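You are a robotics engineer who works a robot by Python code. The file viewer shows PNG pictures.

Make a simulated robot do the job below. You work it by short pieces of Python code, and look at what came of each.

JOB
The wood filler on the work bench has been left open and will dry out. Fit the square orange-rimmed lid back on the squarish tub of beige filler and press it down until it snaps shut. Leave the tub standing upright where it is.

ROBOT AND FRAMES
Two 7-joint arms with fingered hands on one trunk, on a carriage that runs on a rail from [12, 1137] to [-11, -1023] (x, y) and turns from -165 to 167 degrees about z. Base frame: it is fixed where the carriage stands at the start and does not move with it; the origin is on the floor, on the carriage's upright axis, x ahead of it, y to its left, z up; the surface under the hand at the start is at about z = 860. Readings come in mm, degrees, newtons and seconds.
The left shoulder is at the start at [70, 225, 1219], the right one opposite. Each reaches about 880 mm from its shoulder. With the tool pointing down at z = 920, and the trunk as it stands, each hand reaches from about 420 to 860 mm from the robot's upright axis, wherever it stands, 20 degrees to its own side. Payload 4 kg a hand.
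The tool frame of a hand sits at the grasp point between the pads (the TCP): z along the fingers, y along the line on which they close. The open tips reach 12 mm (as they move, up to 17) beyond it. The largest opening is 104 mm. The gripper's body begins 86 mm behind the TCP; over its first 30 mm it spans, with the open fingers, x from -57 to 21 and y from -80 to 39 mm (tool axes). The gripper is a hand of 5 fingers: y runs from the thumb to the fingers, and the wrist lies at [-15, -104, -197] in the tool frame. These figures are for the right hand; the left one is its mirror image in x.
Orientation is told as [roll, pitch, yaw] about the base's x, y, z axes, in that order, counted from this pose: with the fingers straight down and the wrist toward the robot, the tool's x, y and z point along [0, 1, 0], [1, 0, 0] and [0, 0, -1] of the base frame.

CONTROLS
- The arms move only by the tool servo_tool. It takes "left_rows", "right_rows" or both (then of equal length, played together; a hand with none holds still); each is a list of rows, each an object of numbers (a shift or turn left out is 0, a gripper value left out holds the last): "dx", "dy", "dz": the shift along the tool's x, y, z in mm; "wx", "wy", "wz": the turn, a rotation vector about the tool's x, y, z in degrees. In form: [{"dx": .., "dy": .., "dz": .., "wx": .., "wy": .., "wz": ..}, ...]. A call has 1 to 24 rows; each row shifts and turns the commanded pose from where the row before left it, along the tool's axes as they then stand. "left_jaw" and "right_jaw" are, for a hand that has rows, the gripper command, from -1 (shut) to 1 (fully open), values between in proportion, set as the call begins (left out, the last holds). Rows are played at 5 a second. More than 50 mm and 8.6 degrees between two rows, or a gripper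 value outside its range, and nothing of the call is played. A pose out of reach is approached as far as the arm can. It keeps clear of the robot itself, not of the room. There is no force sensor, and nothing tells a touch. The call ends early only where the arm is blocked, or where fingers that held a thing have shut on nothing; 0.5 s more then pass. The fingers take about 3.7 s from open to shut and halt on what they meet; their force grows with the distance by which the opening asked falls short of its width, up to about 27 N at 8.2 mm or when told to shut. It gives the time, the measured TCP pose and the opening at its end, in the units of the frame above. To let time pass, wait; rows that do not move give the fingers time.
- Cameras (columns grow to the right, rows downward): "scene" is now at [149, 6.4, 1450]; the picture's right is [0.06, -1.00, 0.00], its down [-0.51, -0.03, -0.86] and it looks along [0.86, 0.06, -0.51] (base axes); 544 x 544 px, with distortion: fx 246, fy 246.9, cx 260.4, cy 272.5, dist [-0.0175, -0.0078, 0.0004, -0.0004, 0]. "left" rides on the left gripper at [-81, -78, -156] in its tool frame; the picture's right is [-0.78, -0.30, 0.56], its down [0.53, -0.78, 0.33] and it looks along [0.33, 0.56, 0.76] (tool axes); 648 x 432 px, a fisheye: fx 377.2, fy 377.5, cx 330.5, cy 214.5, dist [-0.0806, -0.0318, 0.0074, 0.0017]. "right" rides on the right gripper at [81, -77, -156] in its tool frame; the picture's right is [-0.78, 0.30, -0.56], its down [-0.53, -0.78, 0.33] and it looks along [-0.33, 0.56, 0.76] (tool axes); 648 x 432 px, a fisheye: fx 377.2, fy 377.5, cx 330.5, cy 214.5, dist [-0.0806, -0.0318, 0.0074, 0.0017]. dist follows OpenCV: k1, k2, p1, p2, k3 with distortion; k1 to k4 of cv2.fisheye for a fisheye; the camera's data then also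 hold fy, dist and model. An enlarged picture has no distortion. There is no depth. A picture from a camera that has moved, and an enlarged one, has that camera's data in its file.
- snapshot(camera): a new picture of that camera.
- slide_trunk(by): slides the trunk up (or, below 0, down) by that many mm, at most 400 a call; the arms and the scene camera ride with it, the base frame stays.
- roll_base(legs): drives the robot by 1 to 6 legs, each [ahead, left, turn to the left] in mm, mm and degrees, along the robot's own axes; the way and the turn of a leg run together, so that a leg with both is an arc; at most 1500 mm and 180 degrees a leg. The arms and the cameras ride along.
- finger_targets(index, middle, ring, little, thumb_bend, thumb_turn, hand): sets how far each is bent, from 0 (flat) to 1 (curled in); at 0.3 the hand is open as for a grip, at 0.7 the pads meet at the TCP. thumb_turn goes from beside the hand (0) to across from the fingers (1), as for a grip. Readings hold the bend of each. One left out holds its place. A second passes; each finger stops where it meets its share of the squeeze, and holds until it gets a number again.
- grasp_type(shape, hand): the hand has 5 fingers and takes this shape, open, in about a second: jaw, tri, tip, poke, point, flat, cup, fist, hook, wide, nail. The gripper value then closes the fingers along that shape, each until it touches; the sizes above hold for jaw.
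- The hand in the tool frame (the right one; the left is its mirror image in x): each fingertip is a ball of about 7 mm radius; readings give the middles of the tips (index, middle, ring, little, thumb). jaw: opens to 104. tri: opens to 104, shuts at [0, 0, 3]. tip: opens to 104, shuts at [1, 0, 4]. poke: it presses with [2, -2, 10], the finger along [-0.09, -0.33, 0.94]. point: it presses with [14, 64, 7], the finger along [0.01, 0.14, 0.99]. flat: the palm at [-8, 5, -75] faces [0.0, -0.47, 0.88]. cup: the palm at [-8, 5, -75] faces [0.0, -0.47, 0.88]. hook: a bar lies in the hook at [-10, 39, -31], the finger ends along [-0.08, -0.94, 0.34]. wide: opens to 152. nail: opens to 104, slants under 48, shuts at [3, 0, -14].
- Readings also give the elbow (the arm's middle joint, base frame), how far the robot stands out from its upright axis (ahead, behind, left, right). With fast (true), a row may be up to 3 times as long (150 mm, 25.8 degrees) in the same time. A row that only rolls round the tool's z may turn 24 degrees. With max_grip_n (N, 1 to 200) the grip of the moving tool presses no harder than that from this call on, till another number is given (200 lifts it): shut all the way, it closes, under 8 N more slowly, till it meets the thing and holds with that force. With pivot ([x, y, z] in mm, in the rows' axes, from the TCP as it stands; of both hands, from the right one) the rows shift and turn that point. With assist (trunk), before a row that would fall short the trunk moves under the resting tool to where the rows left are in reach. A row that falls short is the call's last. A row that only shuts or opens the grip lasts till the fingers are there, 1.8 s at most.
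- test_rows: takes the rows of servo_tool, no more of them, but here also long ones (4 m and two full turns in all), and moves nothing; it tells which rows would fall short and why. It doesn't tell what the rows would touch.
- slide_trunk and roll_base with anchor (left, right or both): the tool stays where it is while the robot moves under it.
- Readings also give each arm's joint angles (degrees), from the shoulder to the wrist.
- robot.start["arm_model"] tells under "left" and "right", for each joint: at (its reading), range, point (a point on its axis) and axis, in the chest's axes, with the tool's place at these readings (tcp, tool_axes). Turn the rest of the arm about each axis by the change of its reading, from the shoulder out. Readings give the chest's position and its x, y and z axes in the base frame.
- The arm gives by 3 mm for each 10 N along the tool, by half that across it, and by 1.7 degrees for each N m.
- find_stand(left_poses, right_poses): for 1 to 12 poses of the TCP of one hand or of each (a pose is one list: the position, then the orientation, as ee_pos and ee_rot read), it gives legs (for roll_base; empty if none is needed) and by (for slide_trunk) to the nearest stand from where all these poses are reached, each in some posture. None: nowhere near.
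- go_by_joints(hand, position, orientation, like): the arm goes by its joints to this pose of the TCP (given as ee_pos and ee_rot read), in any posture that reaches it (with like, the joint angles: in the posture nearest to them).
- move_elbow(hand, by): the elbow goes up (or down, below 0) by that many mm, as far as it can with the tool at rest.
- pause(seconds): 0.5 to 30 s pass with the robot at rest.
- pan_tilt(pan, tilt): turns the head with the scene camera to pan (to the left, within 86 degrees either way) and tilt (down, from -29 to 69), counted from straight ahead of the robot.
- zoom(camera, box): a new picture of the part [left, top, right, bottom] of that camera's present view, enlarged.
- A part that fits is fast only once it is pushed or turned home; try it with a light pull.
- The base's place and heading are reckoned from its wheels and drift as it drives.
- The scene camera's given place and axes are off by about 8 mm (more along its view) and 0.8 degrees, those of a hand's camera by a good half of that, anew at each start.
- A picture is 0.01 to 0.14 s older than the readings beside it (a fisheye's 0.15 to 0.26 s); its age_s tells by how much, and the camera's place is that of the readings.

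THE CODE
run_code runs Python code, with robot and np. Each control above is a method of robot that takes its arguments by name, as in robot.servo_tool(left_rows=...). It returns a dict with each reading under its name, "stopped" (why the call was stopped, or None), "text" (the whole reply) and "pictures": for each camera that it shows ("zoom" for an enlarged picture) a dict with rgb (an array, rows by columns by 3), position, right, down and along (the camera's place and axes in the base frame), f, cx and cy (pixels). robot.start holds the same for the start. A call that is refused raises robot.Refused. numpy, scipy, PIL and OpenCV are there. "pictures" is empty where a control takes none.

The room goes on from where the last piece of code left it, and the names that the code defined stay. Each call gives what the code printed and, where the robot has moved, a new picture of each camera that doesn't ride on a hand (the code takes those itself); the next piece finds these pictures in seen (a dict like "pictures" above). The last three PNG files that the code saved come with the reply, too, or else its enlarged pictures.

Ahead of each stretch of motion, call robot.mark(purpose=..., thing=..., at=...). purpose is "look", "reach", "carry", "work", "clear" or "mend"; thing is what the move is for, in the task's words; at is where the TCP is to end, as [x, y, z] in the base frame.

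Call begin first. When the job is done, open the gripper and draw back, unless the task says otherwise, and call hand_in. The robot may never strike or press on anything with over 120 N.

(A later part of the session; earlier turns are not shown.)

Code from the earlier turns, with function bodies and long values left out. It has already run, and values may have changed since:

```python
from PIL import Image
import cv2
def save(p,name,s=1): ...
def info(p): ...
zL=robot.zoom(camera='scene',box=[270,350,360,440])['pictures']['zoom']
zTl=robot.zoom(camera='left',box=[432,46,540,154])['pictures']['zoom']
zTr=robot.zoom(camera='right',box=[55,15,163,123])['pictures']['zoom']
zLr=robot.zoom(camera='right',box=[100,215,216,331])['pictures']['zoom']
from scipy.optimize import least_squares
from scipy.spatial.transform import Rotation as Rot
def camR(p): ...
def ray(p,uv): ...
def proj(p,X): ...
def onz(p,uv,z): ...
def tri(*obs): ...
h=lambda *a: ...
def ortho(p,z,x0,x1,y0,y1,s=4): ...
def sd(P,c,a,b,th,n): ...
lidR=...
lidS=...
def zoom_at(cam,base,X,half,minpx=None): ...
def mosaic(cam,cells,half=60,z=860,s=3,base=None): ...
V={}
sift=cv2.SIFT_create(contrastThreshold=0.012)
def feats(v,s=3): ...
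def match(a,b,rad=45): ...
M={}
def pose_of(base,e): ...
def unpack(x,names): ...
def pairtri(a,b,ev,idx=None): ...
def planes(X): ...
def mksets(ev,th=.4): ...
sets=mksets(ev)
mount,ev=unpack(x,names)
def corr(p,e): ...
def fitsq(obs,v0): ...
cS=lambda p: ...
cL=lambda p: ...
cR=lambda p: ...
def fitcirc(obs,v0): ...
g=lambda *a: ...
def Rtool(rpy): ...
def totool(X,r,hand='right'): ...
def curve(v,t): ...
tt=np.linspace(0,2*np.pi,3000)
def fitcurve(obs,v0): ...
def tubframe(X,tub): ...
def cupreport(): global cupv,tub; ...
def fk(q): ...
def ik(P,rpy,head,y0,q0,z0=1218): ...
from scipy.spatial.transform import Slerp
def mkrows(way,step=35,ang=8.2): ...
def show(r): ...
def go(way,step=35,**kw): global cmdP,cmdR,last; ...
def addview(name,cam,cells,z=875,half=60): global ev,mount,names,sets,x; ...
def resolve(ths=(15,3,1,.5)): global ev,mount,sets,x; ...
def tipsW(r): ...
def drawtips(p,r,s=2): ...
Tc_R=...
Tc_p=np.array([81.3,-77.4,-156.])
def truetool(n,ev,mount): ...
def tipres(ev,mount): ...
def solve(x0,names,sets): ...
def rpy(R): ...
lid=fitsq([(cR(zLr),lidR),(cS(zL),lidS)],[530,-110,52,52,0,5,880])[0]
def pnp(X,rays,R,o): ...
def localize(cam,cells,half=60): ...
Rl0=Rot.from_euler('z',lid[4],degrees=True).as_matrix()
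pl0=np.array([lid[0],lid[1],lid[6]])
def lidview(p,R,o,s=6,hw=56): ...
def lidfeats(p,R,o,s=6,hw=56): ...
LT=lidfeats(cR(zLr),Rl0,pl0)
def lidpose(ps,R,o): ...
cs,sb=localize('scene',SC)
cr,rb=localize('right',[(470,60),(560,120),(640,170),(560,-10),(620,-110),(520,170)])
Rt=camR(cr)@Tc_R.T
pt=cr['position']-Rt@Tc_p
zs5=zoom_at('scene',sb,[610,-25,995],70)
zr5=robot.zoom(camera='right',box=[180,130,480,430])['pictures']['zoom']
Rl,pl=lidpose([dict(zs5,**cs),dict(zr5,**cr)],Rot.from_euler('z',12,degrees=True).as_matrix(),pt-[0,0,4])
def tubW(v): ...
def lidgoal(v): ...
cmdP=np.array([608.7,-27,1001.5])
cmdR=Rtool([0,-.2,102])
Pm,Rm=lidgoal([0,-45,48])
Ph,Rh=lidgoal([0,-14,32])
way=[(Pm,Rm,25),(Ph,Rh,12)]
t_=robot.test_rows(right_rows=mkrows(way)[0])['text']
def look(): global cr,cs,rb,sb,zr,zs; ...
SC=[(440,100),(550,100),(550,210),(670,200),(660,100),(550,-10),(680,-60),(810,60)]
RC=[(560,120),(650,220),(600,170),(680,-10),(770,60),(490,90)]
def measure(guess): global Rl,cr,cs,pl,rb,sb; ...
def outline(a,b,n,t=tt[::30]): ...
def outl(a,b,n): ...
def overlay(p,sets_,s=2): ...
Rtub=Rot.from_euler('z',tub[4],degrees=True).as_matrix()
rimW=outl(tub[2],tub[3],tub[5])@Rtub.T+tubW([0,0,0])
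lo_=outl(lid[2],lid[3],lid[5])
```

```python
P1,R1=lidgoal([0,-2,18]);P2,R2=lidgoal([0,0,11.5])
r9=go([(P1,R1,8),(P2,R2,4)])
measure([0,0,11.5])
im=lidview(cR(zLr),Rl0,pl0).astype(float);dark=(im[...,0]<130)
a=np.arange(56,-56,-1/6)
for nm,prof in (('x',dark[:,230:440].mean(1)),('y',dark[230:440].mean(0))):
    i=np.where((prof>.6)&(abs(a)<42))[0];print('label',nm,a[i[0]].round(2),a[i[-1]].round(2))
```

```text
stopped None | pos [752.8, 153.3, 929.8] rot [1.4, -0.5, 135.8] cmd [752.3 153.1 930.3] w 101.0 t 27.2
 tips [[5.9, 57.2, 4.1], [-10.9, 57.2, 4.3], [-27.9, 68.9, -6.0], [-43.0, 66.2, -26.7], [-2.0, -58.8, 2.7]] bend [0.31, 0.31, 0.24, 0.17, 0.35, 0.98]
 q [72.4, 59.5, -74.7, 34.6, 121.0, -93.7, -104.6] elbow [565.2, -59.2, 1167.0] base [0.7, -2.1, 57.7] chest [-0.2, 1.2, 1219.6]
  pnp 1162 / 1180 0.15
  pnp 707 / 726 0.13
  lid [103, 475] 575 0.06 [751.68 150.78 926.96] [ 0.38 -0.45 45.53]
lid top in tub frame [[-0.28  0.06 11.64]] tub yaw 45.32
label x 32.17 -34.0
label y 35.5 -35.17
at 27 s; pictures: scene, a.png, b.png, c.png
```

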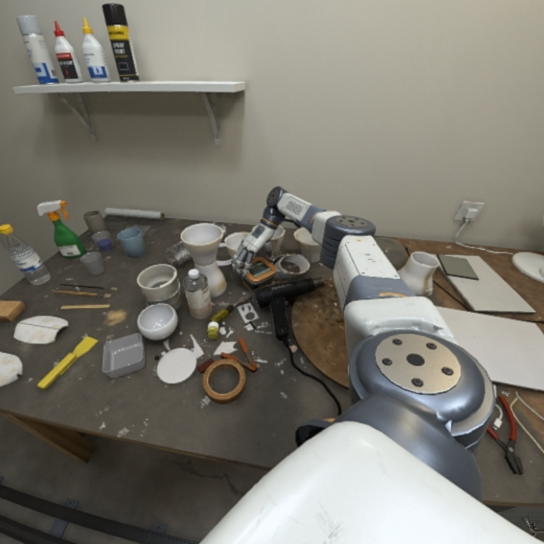

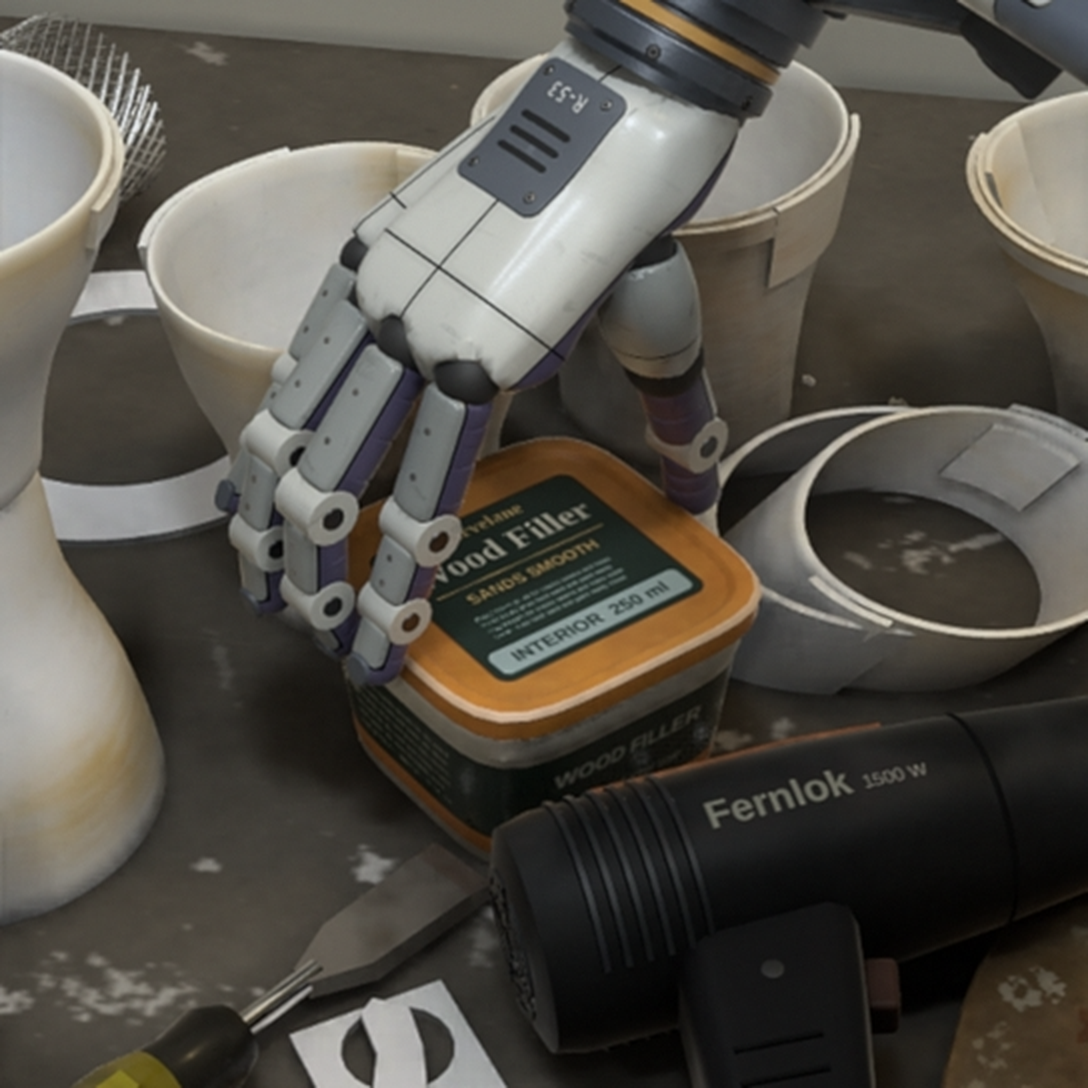

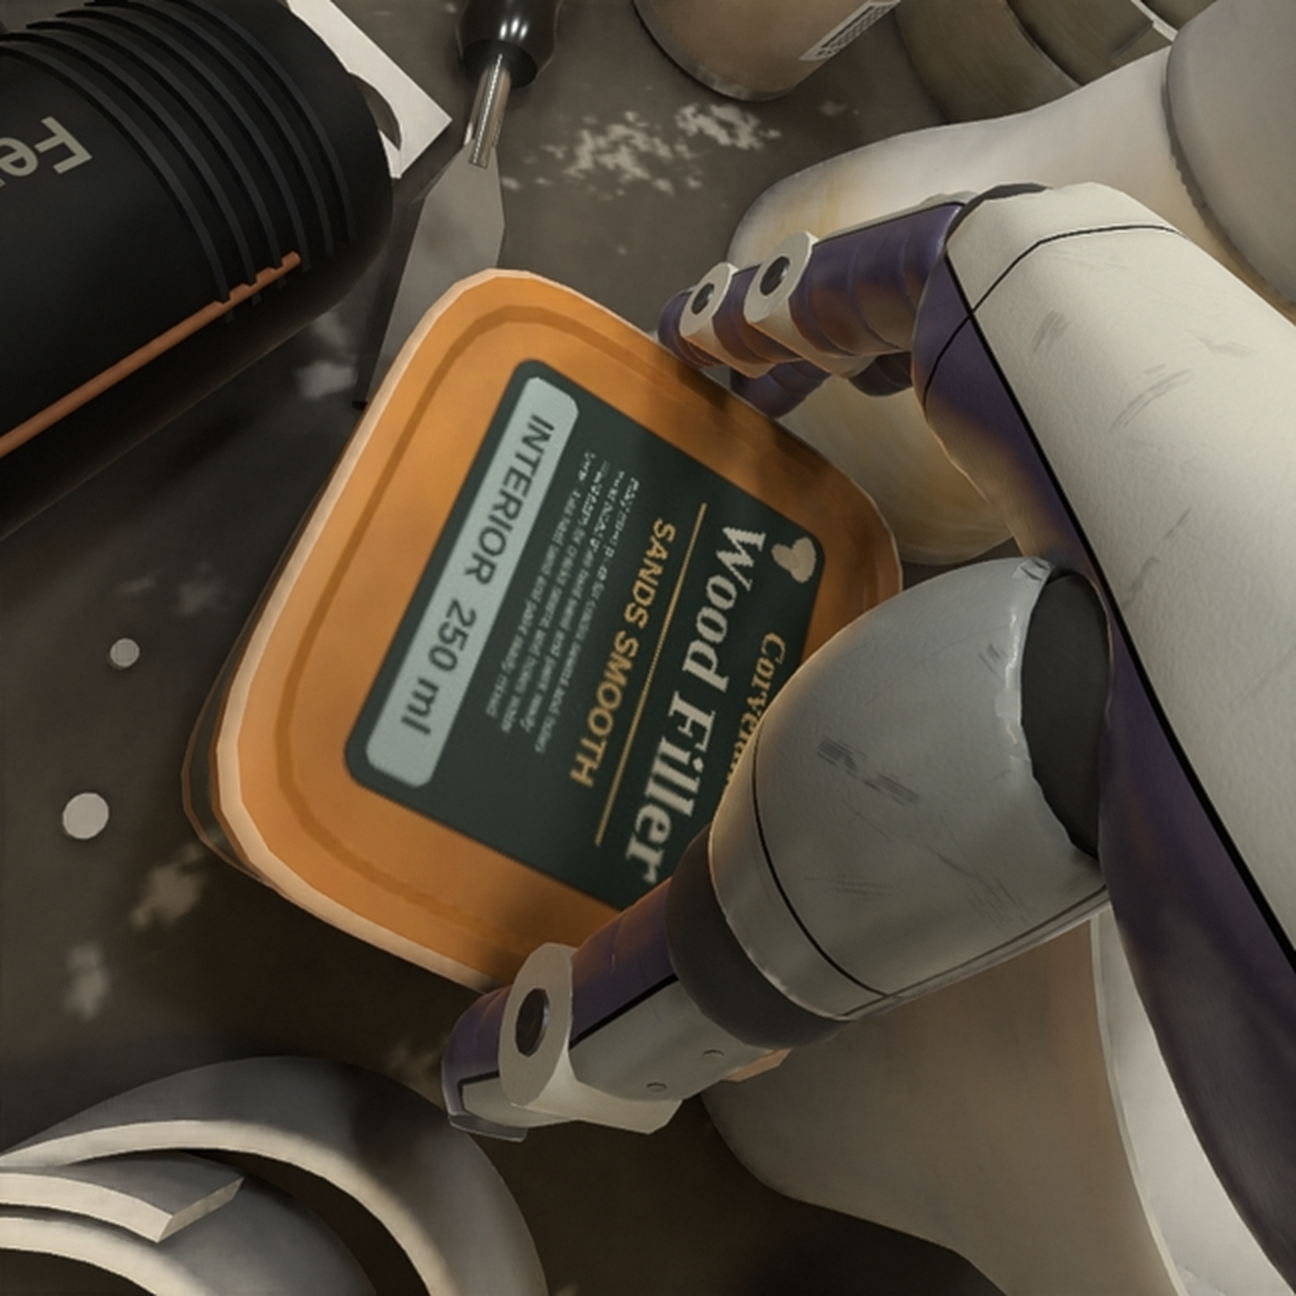

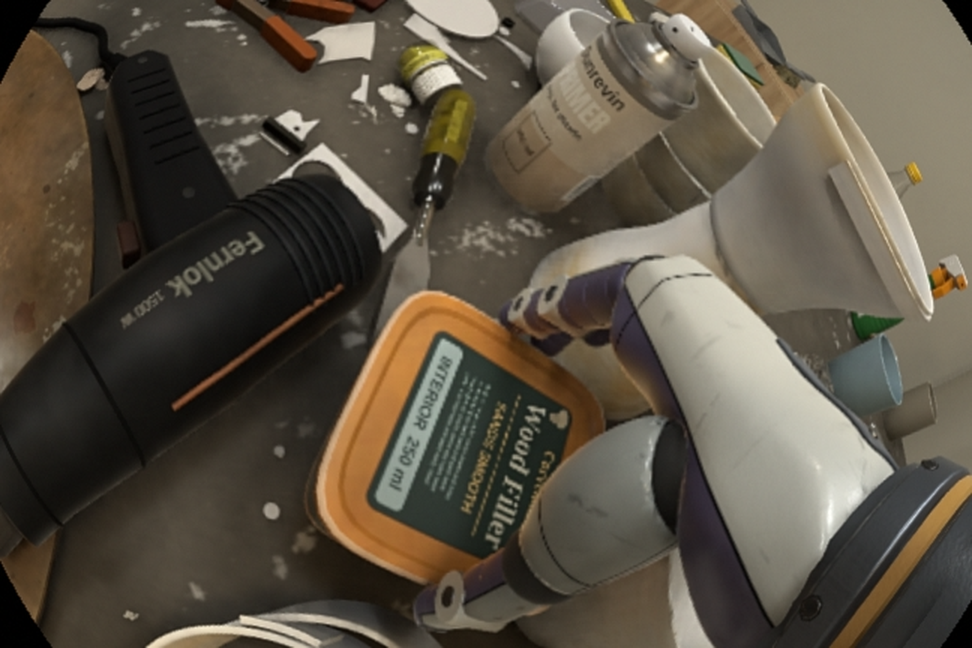

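```python
P2,R2=lidgoal([0,0.3,1.5])
R2=Slerp([0,1],Rot.from_matrix([cmdR,R2]))(0.6).as_matrix()
r10=go([(P2,R2,2.6)])
measure([0,0,3])
```

```text
stopped None | pos [753.1, 154.1, 922.0] rot [1.3, -0.5, 135.8] cmd [752.3 153.5 920.1] w 101.3 t 28.4
 tips [[5.9, 57.2, 4.1], [-10.9, 57.2, 4.3], [-27.9, 68.9, -6.0], [-43.0, 66.2, -26.7], [-1.6, -59.7, 1.3]] bend [0.31, 0.31, 0.24, 0.17, 0.36, 0.98]
 q [71.4, 58.9, -74.4, 33.8, 121.1, -93.2, -105.4] elbow [564.8, -57.4, 1164.7] base [0.7, -2.1, 57.7] chest [-0.3, -1.5, 1221.1]
  pnp 1156 / 1177 0.16
  pnp 649 / 664 0.12
  lid [108, 457] 564 0.08 [751.94 151.05 918.86] [ 0.04  0.01 45.6 ]
lid top in tub frame [[-0.28  0.43  3.54]] tub yaw 45.32
at 28 s; pictures: scene, a.png, b.png, c.png
```

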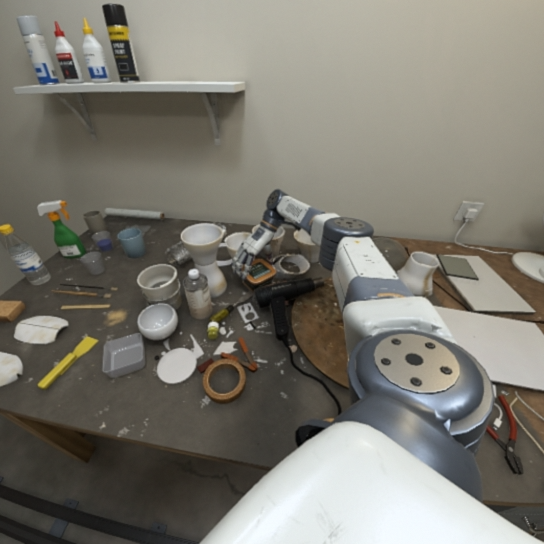

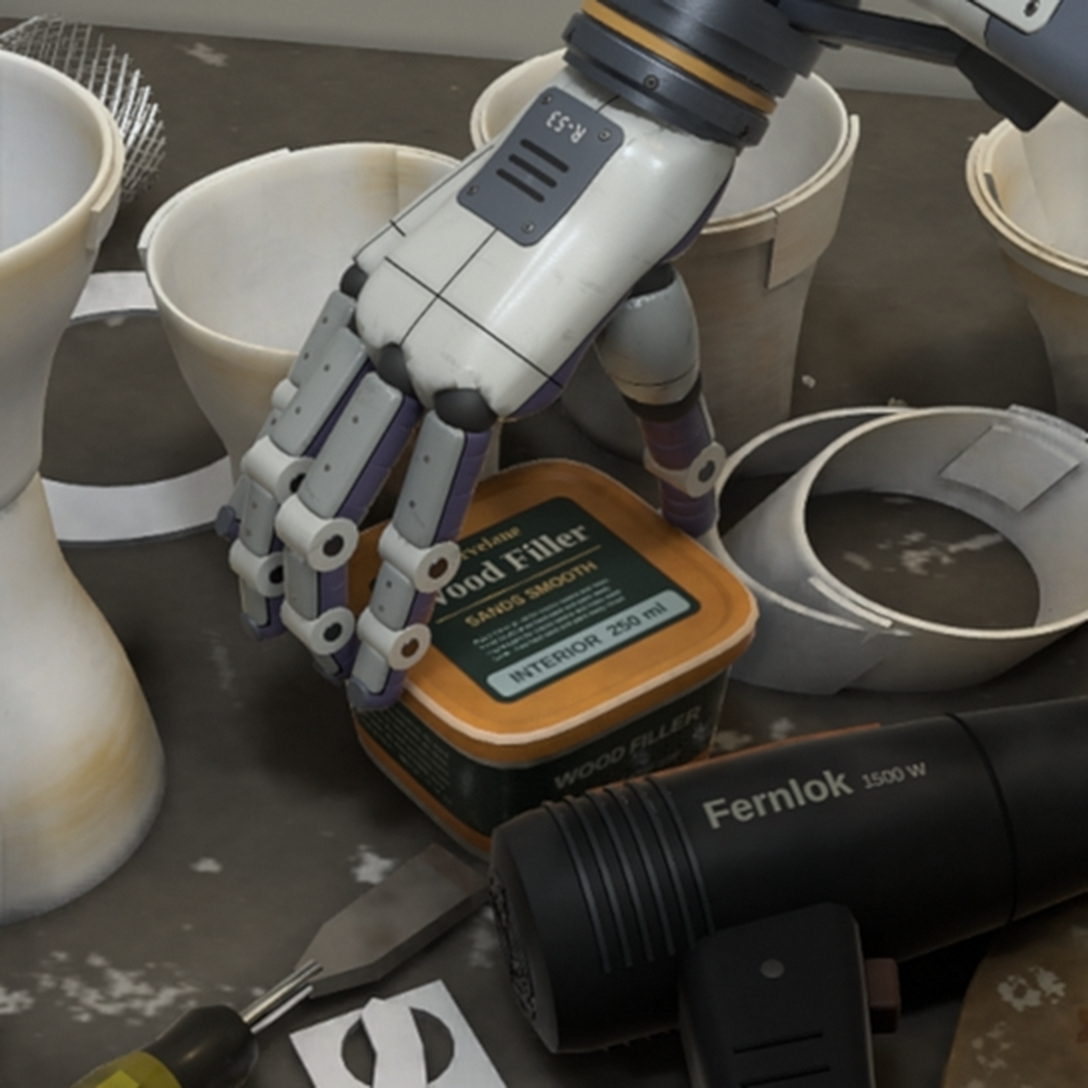

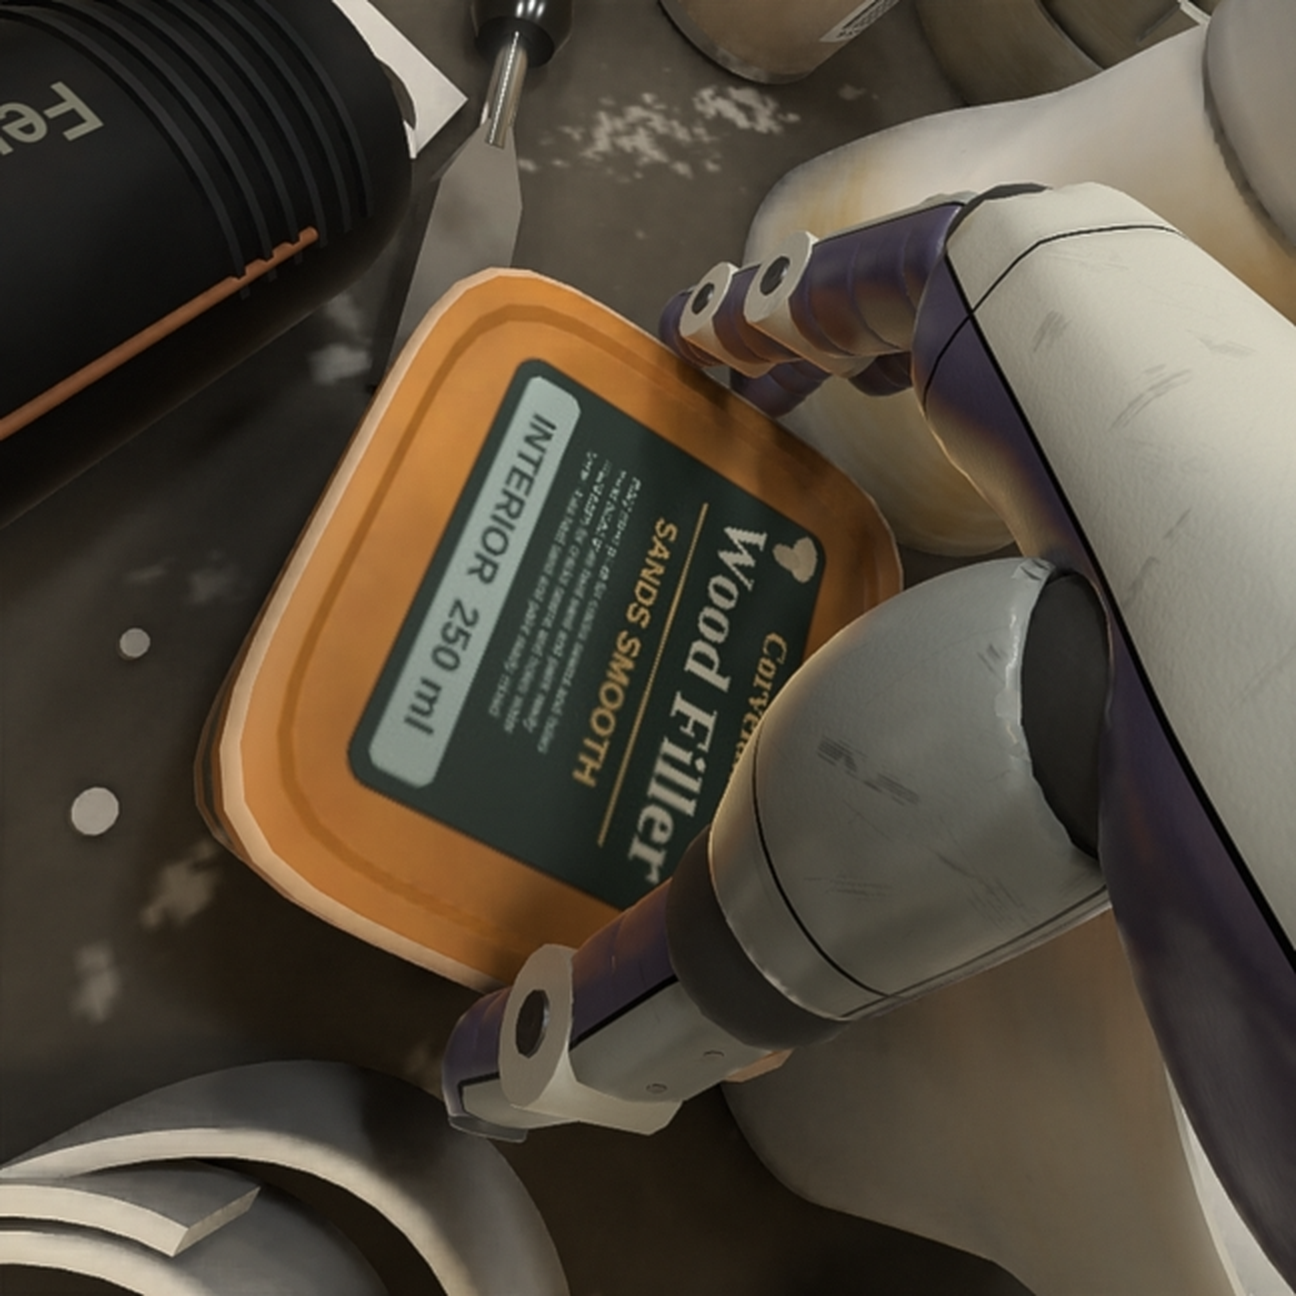

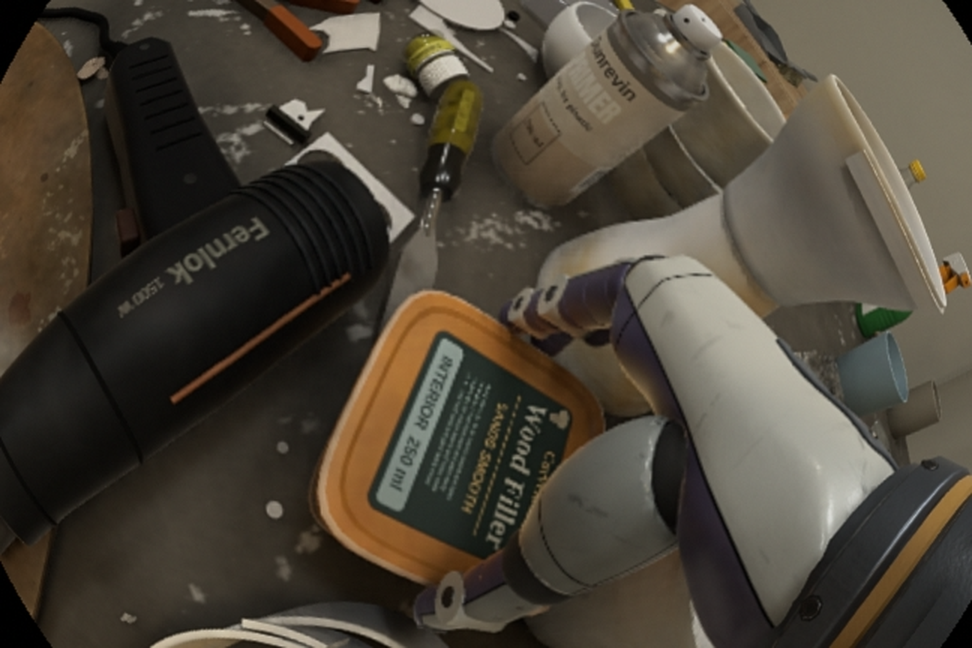

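```python
seatP,seatR=cmdP.copy(),cmdR.copy()
ey=tubW([0,1,0])-tubW([0,0,0]);ex=tubW([1,0,0])-tubW([0,0,0]);ez=np.array([0,0,1.])
robot.mark(purpose='clear',thing='square orange-rimmed lid',at=(seatP+32*ez-11*ey).round().tolist())
r=robot.finger_targets(index=0.25,middle=0.25,thumb_bend=0.15,hand='right');show(r)
assert r['right_grip_width']>106
r=go([(seatP+12*ez,seatR,6),(seatP+32*ez-11*ey,seatR,12)])
robot.mark(purpose='reach',thing='lid on the tub',at=(seatP-14*ez-11*ey).round().tolist())
r11=robot.grasp_type(shape='fist',hand='right');show(r11)
measure([0,0,3])
```

```text
stopped None | pos [752.9, 154.1, 920.7] rot [1.8, -0.9, 135.9] cmd [752.3 153.5 920.1] w 118.0 t 29.6
 tips [[6.6, 62.0, 1.5], [-11.0, 68.6, 2.2], [-27.9, 68.9, -6.0], [-43.0, 66.2, -26.7], [-2.8, -69.5, -3.1]] bend [0.27, 0.25, 0.24, 0.17, 0.11, 0.99]
 q [71.5, 58.4, -74.4, 32.8, 121.1, -93.8, -105.7] elbow [564.4, -51.9, 1165.1] base [0.7, -2.1, 57.7] chest [0.3, -0.3, 1220.1]
stopped None | pos [744.9, 145.0, 953.1] rot [1.8, -0.9, 135.9] cmd [744.6 145.6 952.1] w 118.0 t 31.0
 tips [[7.7, 64.1, -0.7], [-11.0, 68.6, 2.2], [-27.9, 68.9, -6.0], [-43.0, 66.2, -26.7], [-2.8, -69.5, -3.1]] bend [0.26, 0.25, 0.24, 0.17, 0.13, 0.99]
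 q [75.0, 63.9, -77.6, 41.9, 123.3, -93.4, -100.9] elbow [566.3, -82.7, 1180.4] base [0.7, -2.1, 57.7] chest [0.4, -0.1, 1219.9]
stopped None | pos [744.9, 144.9, 953.0] rot [1.8, -0.9, 135.9] cmd [744.6 145.6 952.1] w 0.1 t 32.6
 tips [[5.5, -6.8, -54.3], [-9.0, -7.8, -51.8], [-24.8, -9.7, -58.9], [-35.7, -11.5, -60.8], [22.3, 20.9, -20.3]] bend [0.97, 0.96, 0.97, 0.96, 0.89, 0.64]
 q [75.0, 63.9, -77.6, 41.9, 123.4, -93.5, -100.9] elbow [566.3, -82.7, 1180.4] base [0.7, -2.1, 57.7] chest [0.4, -0.4, 1220.0]
  pnp 1151 / 1178 0.16
  pnp 678 / 689 0.14
  lid [84, 428] 508 0.07 [752.04 150.97 918.89] [ 0.07  0.06 46.2 ]
lid top in tub frame [[-0.41  0.44  3.57]] tub yaw 45.32
at 33 s; pictures: scene, a.png, b.png, c.png
```

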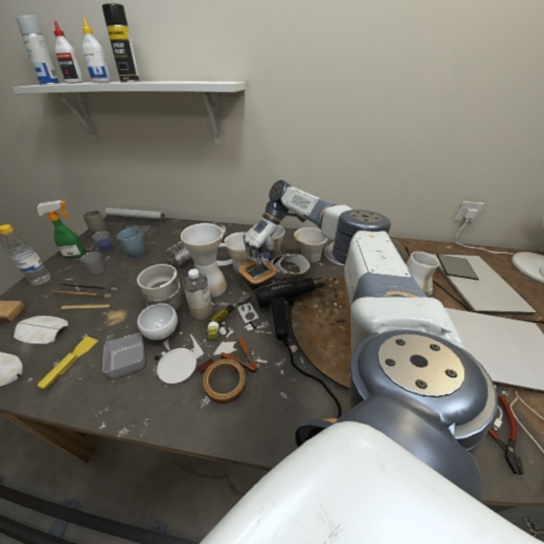

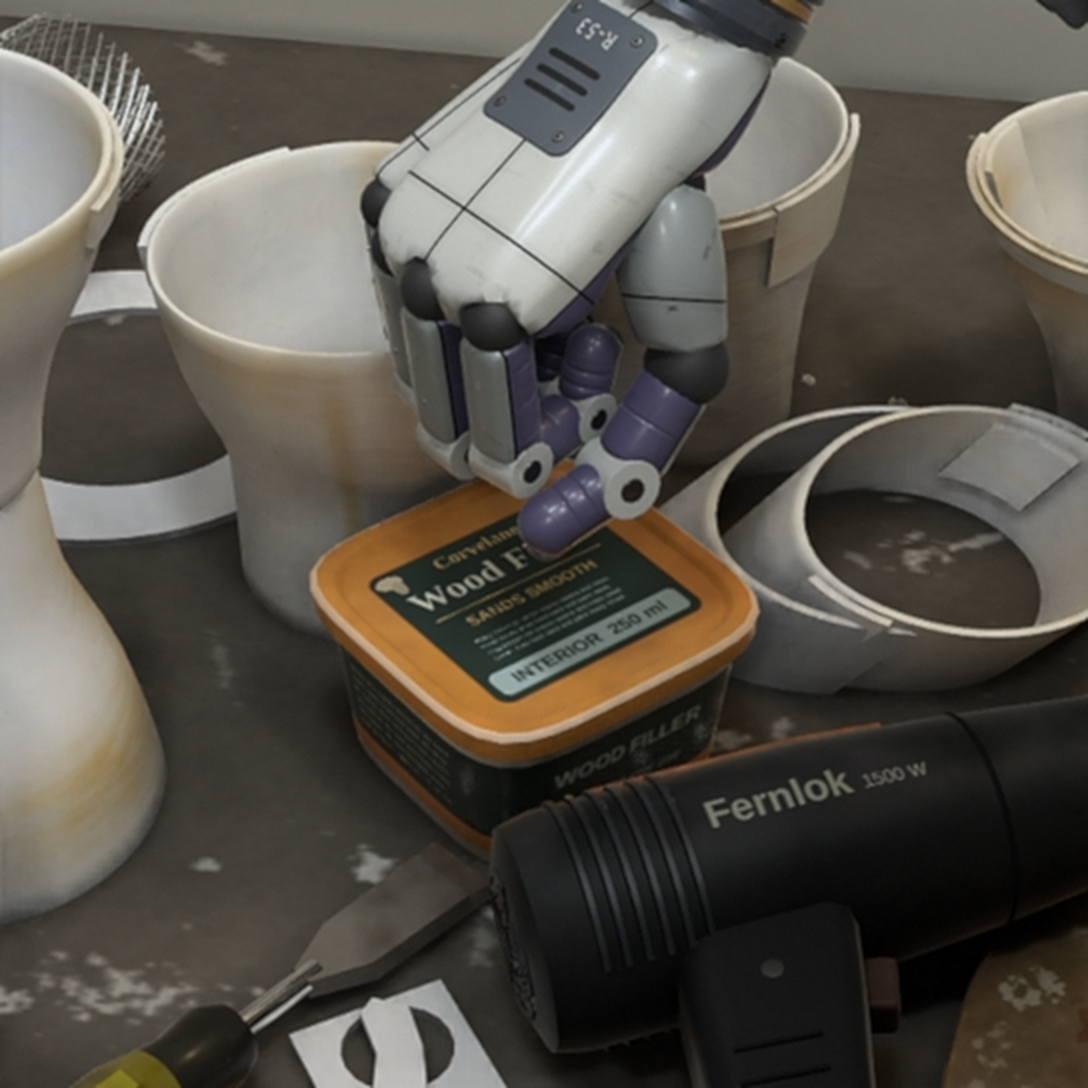

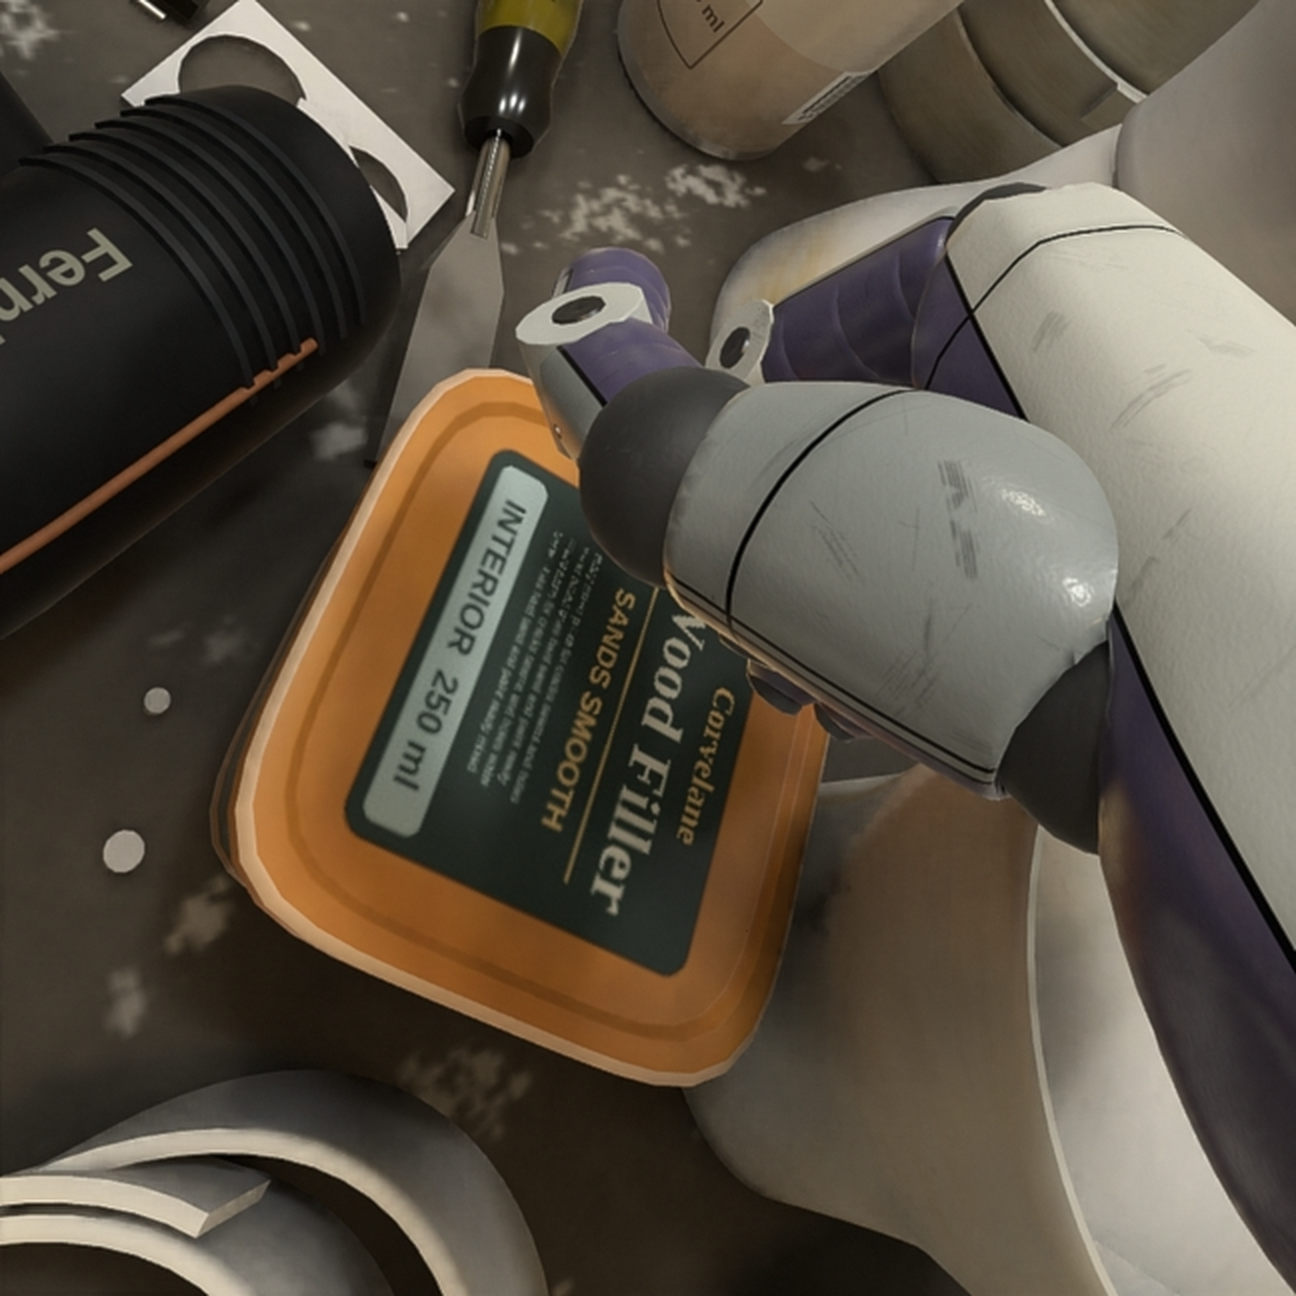

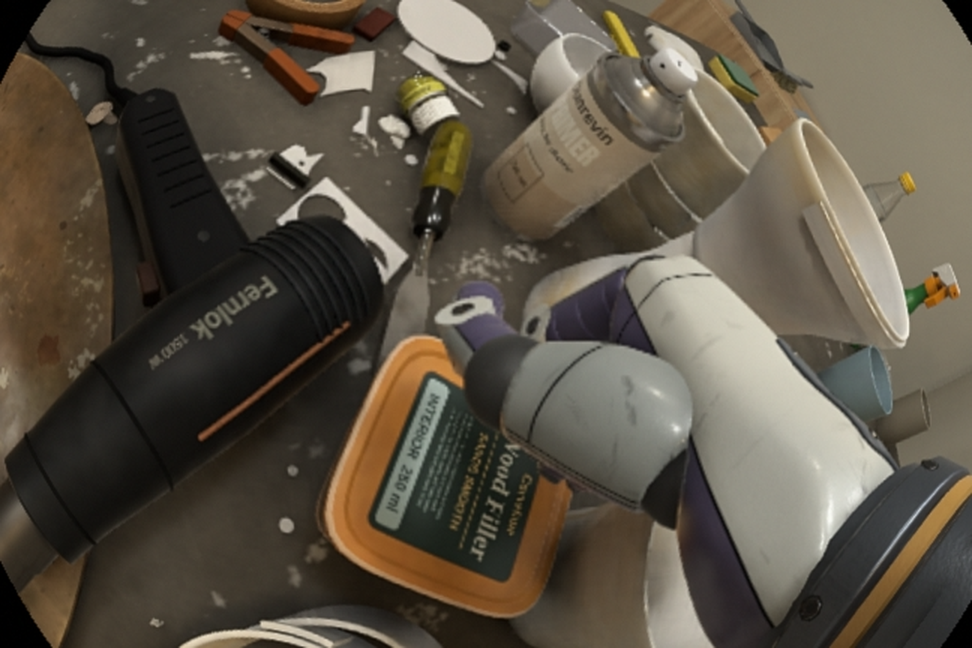

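```python
K,e=tri((dict(zs,**cs),h(533,470)),(dict(zr,**cr),h(737,345)));print('index PIP screw',tubframe(K,tub).round(1),e,totool(K,r11).round(1))
r12=robot.finger_targets(thumb_bend=0.4,thumb_turn=0.1,hand='right');show(r12)
look()
p=dict(zs,**cs)
for nm,uv,yy in (('middle PIP',(466,458),tubframe(K,tub)[0,1]+17),):
    o=tubframe(p['position'],tub)[0];d=tubframe(p['position']+ray(p,h(*uv))[0],tub)[0]-o;print(nm,(o+d*(yy-o[1])/d[1]).round(1))
print(tubframe(tipsW(r12),tub).round())
```

```text
index PIP screw [[ 24.4 -31.5  76.9]] [0.7, 0.7] [ 23.5  24.8 -38.1]
stopped None | pos [744.8, 144.9, 952.9] rot [1.8, -0.9, 135.9] cmd [744.6 145.6 952.1] w 54.2 t 33.9
 tips [[6.0, -4.5, -58.5], [-8.3, -7.0, -57.0], [-24.4, -10.7, -60.1], [-36.9, -9.8, -65.1], [45.7, -23.0, -5.5]] bend [1.0, 1.0, 0.98, 0.99, 0.36, 0.68]
 q [75.0, 63.9, -77.6, 41.9, 123.4, -93.5, -100.9] elbow [566.3, -82.7, 1180.4] base [0.7, -2.1, 57.7] chest [0.3, -0.3, 1220.0]
middle PIP [ 32.4 -14.5  73.4]
[[ -5. -13.  96.]
 [ -7.   1.  94.]
 [-11.  17.  97.]
 [-10.  30. 101.]
 [-23. -54.  44.]]
at 34 s; pictures: scene, a.png, b.png, c.png
```

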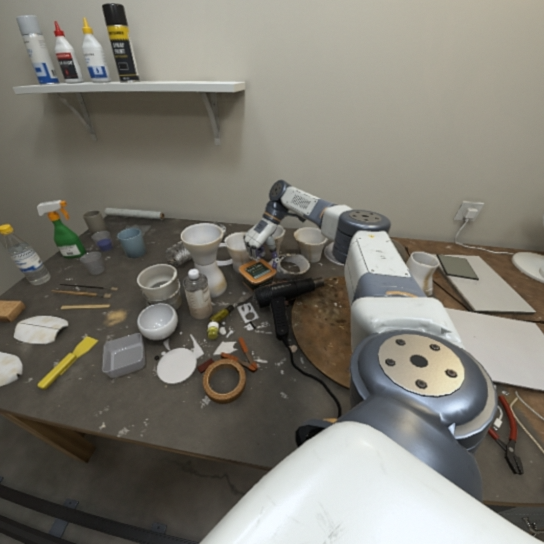

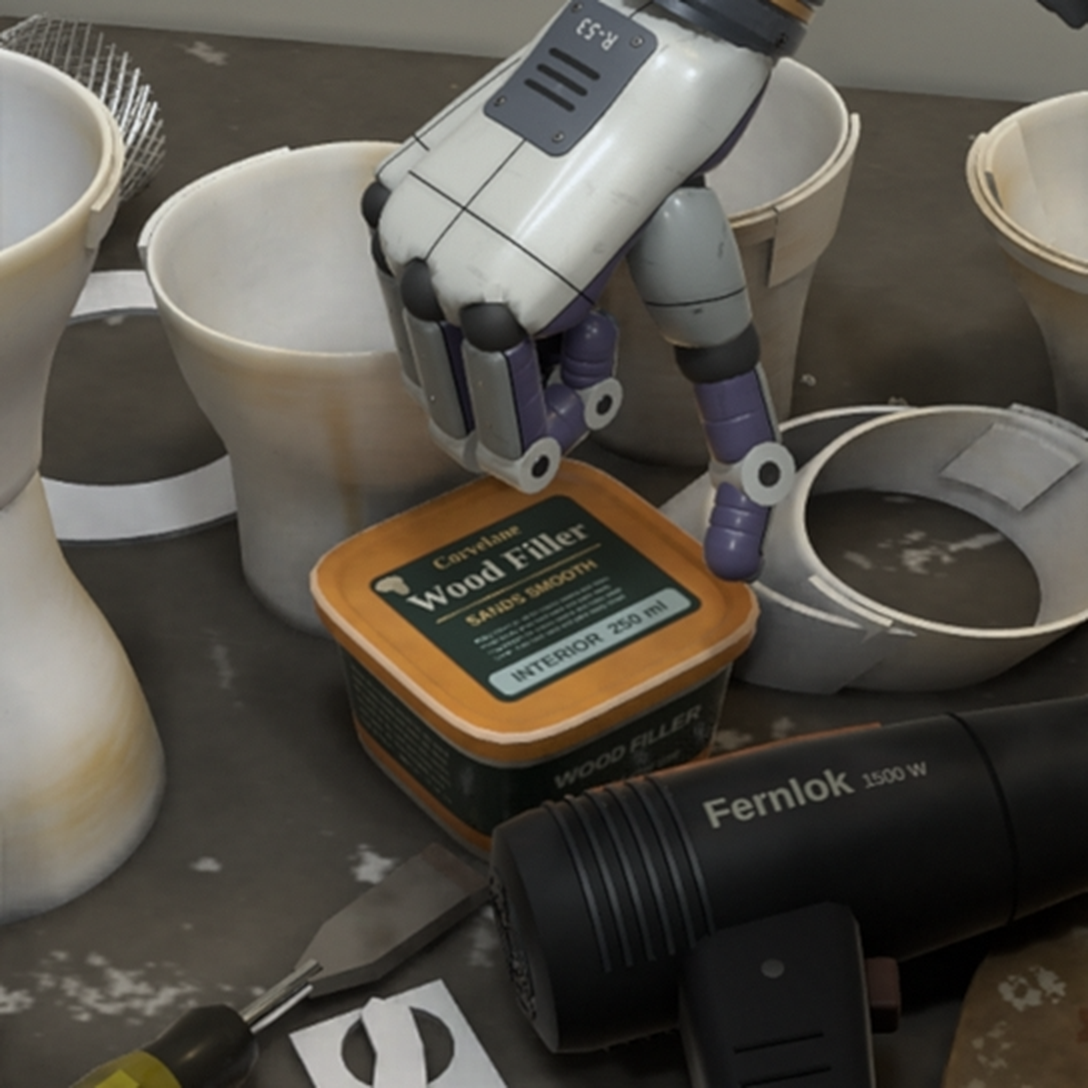

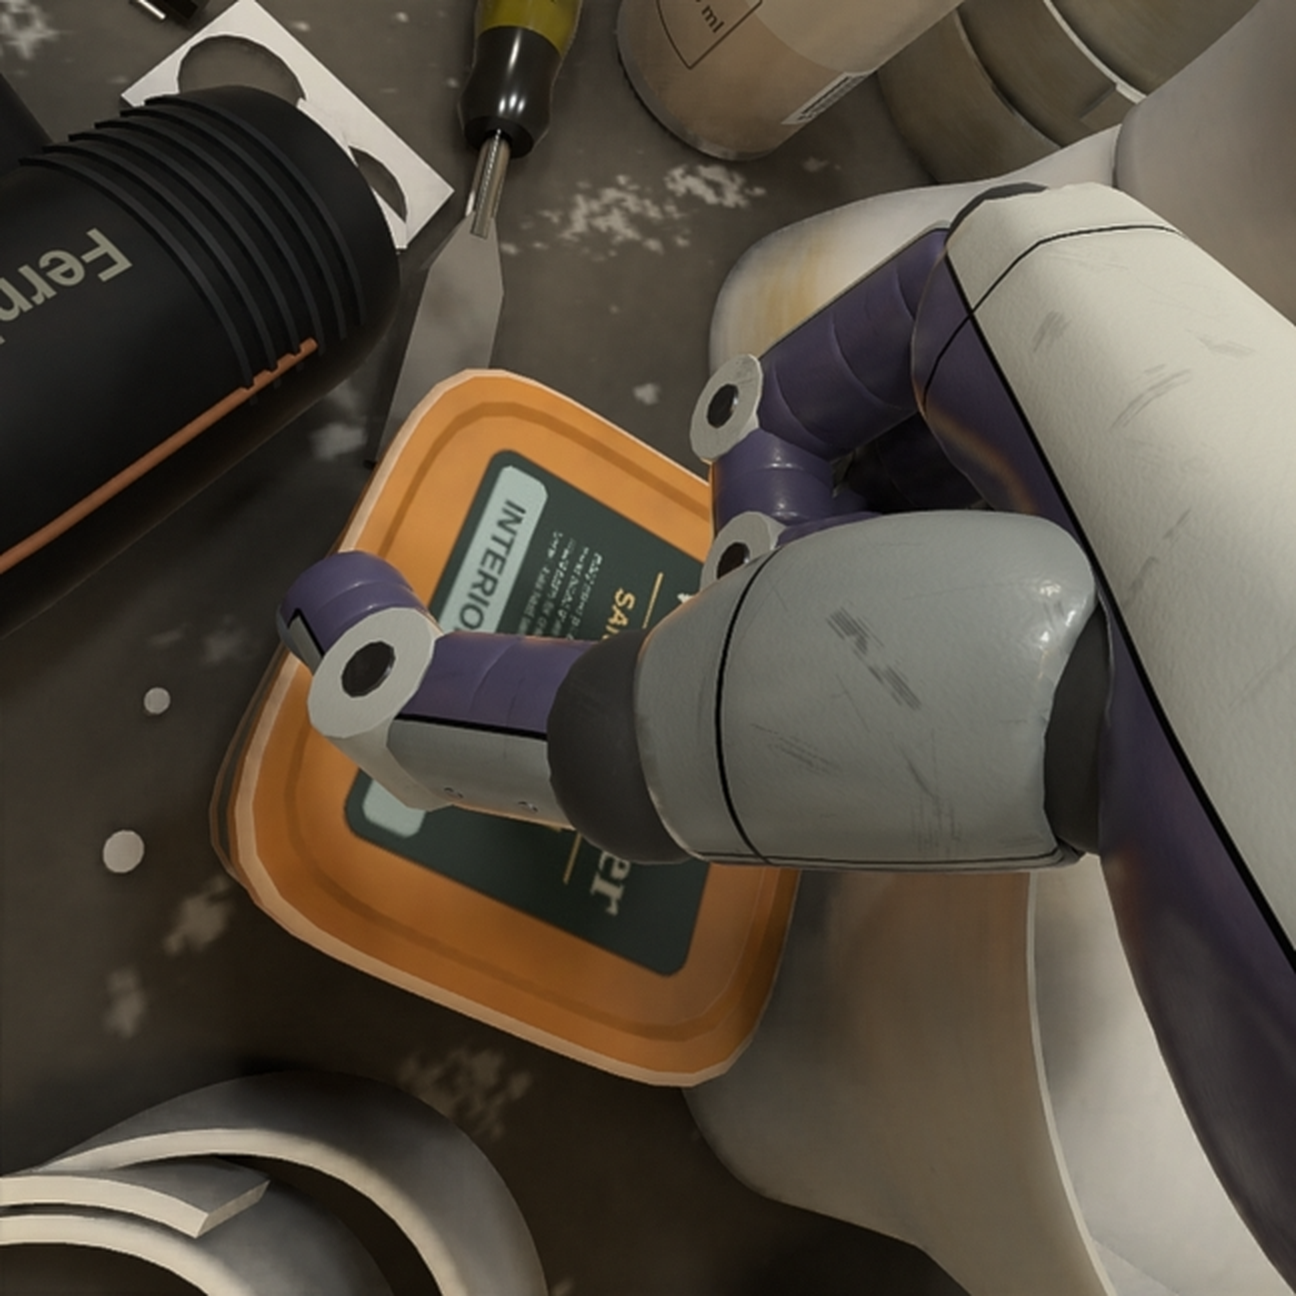

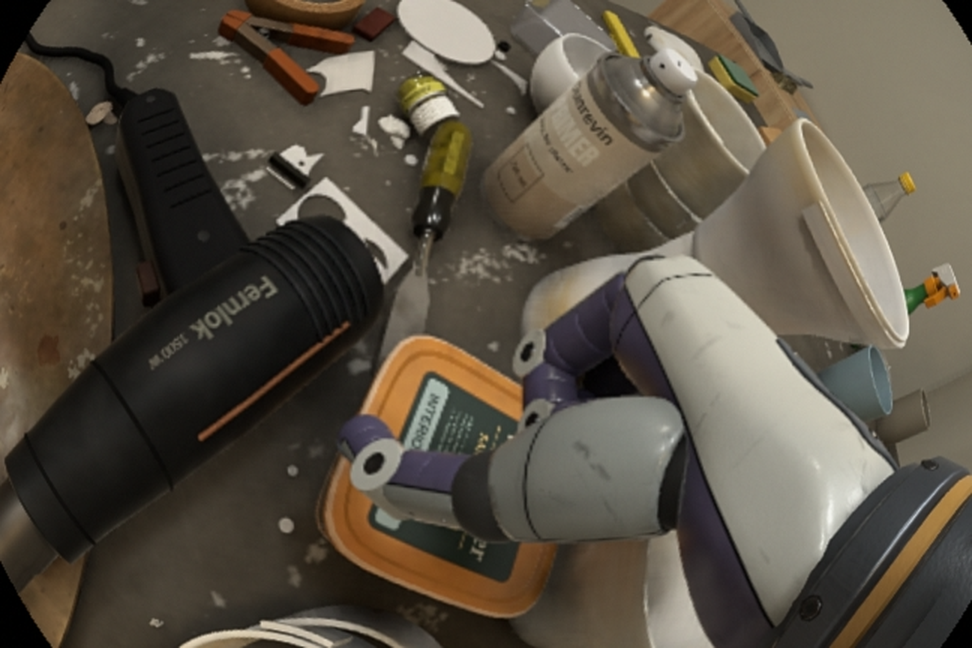

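```python
pressP=seatP-6*ey-1*ex
Rp=Rtool([1.0,-0.5,135.8])
robot.mark(purpose='reach',thing='lid on the tub',at=(pressP+9*ez).round().tolist())
r13=go([(pressP+24*ez,Rp,1.3)],right_jaw=-1,max_grip_n=200);print(r13['right_shape'])
look()
```

```text
stopped None | pos [748.1, 148.5, 943.6] rot [1.4, -0.6, 135.9] cmd [748.8 148.5 944.1] w 96.3 t 35.9
 tips [[6.0, -4.5, -58.5], [-8.3, -7.0, -57.0], [-24.9, -9.4, -61.8], [-37.2, -9.3, -67.1], [19.0, 17.1, -19.2]] bend [1.0, 1.0, 1.0, 1.0, 0.85, 0.85]
 q [74.3, 62.3, -77.5, 39.4, 123.0, -93.0, -102.4] elbow [562.5, -73.2, 1174.1] base [0.7, -2.1, 57.7] chest [0.3, -0.3, 1220.0]
fist
at 36 s; pictures: scene, a.png, b.png, c.png
```

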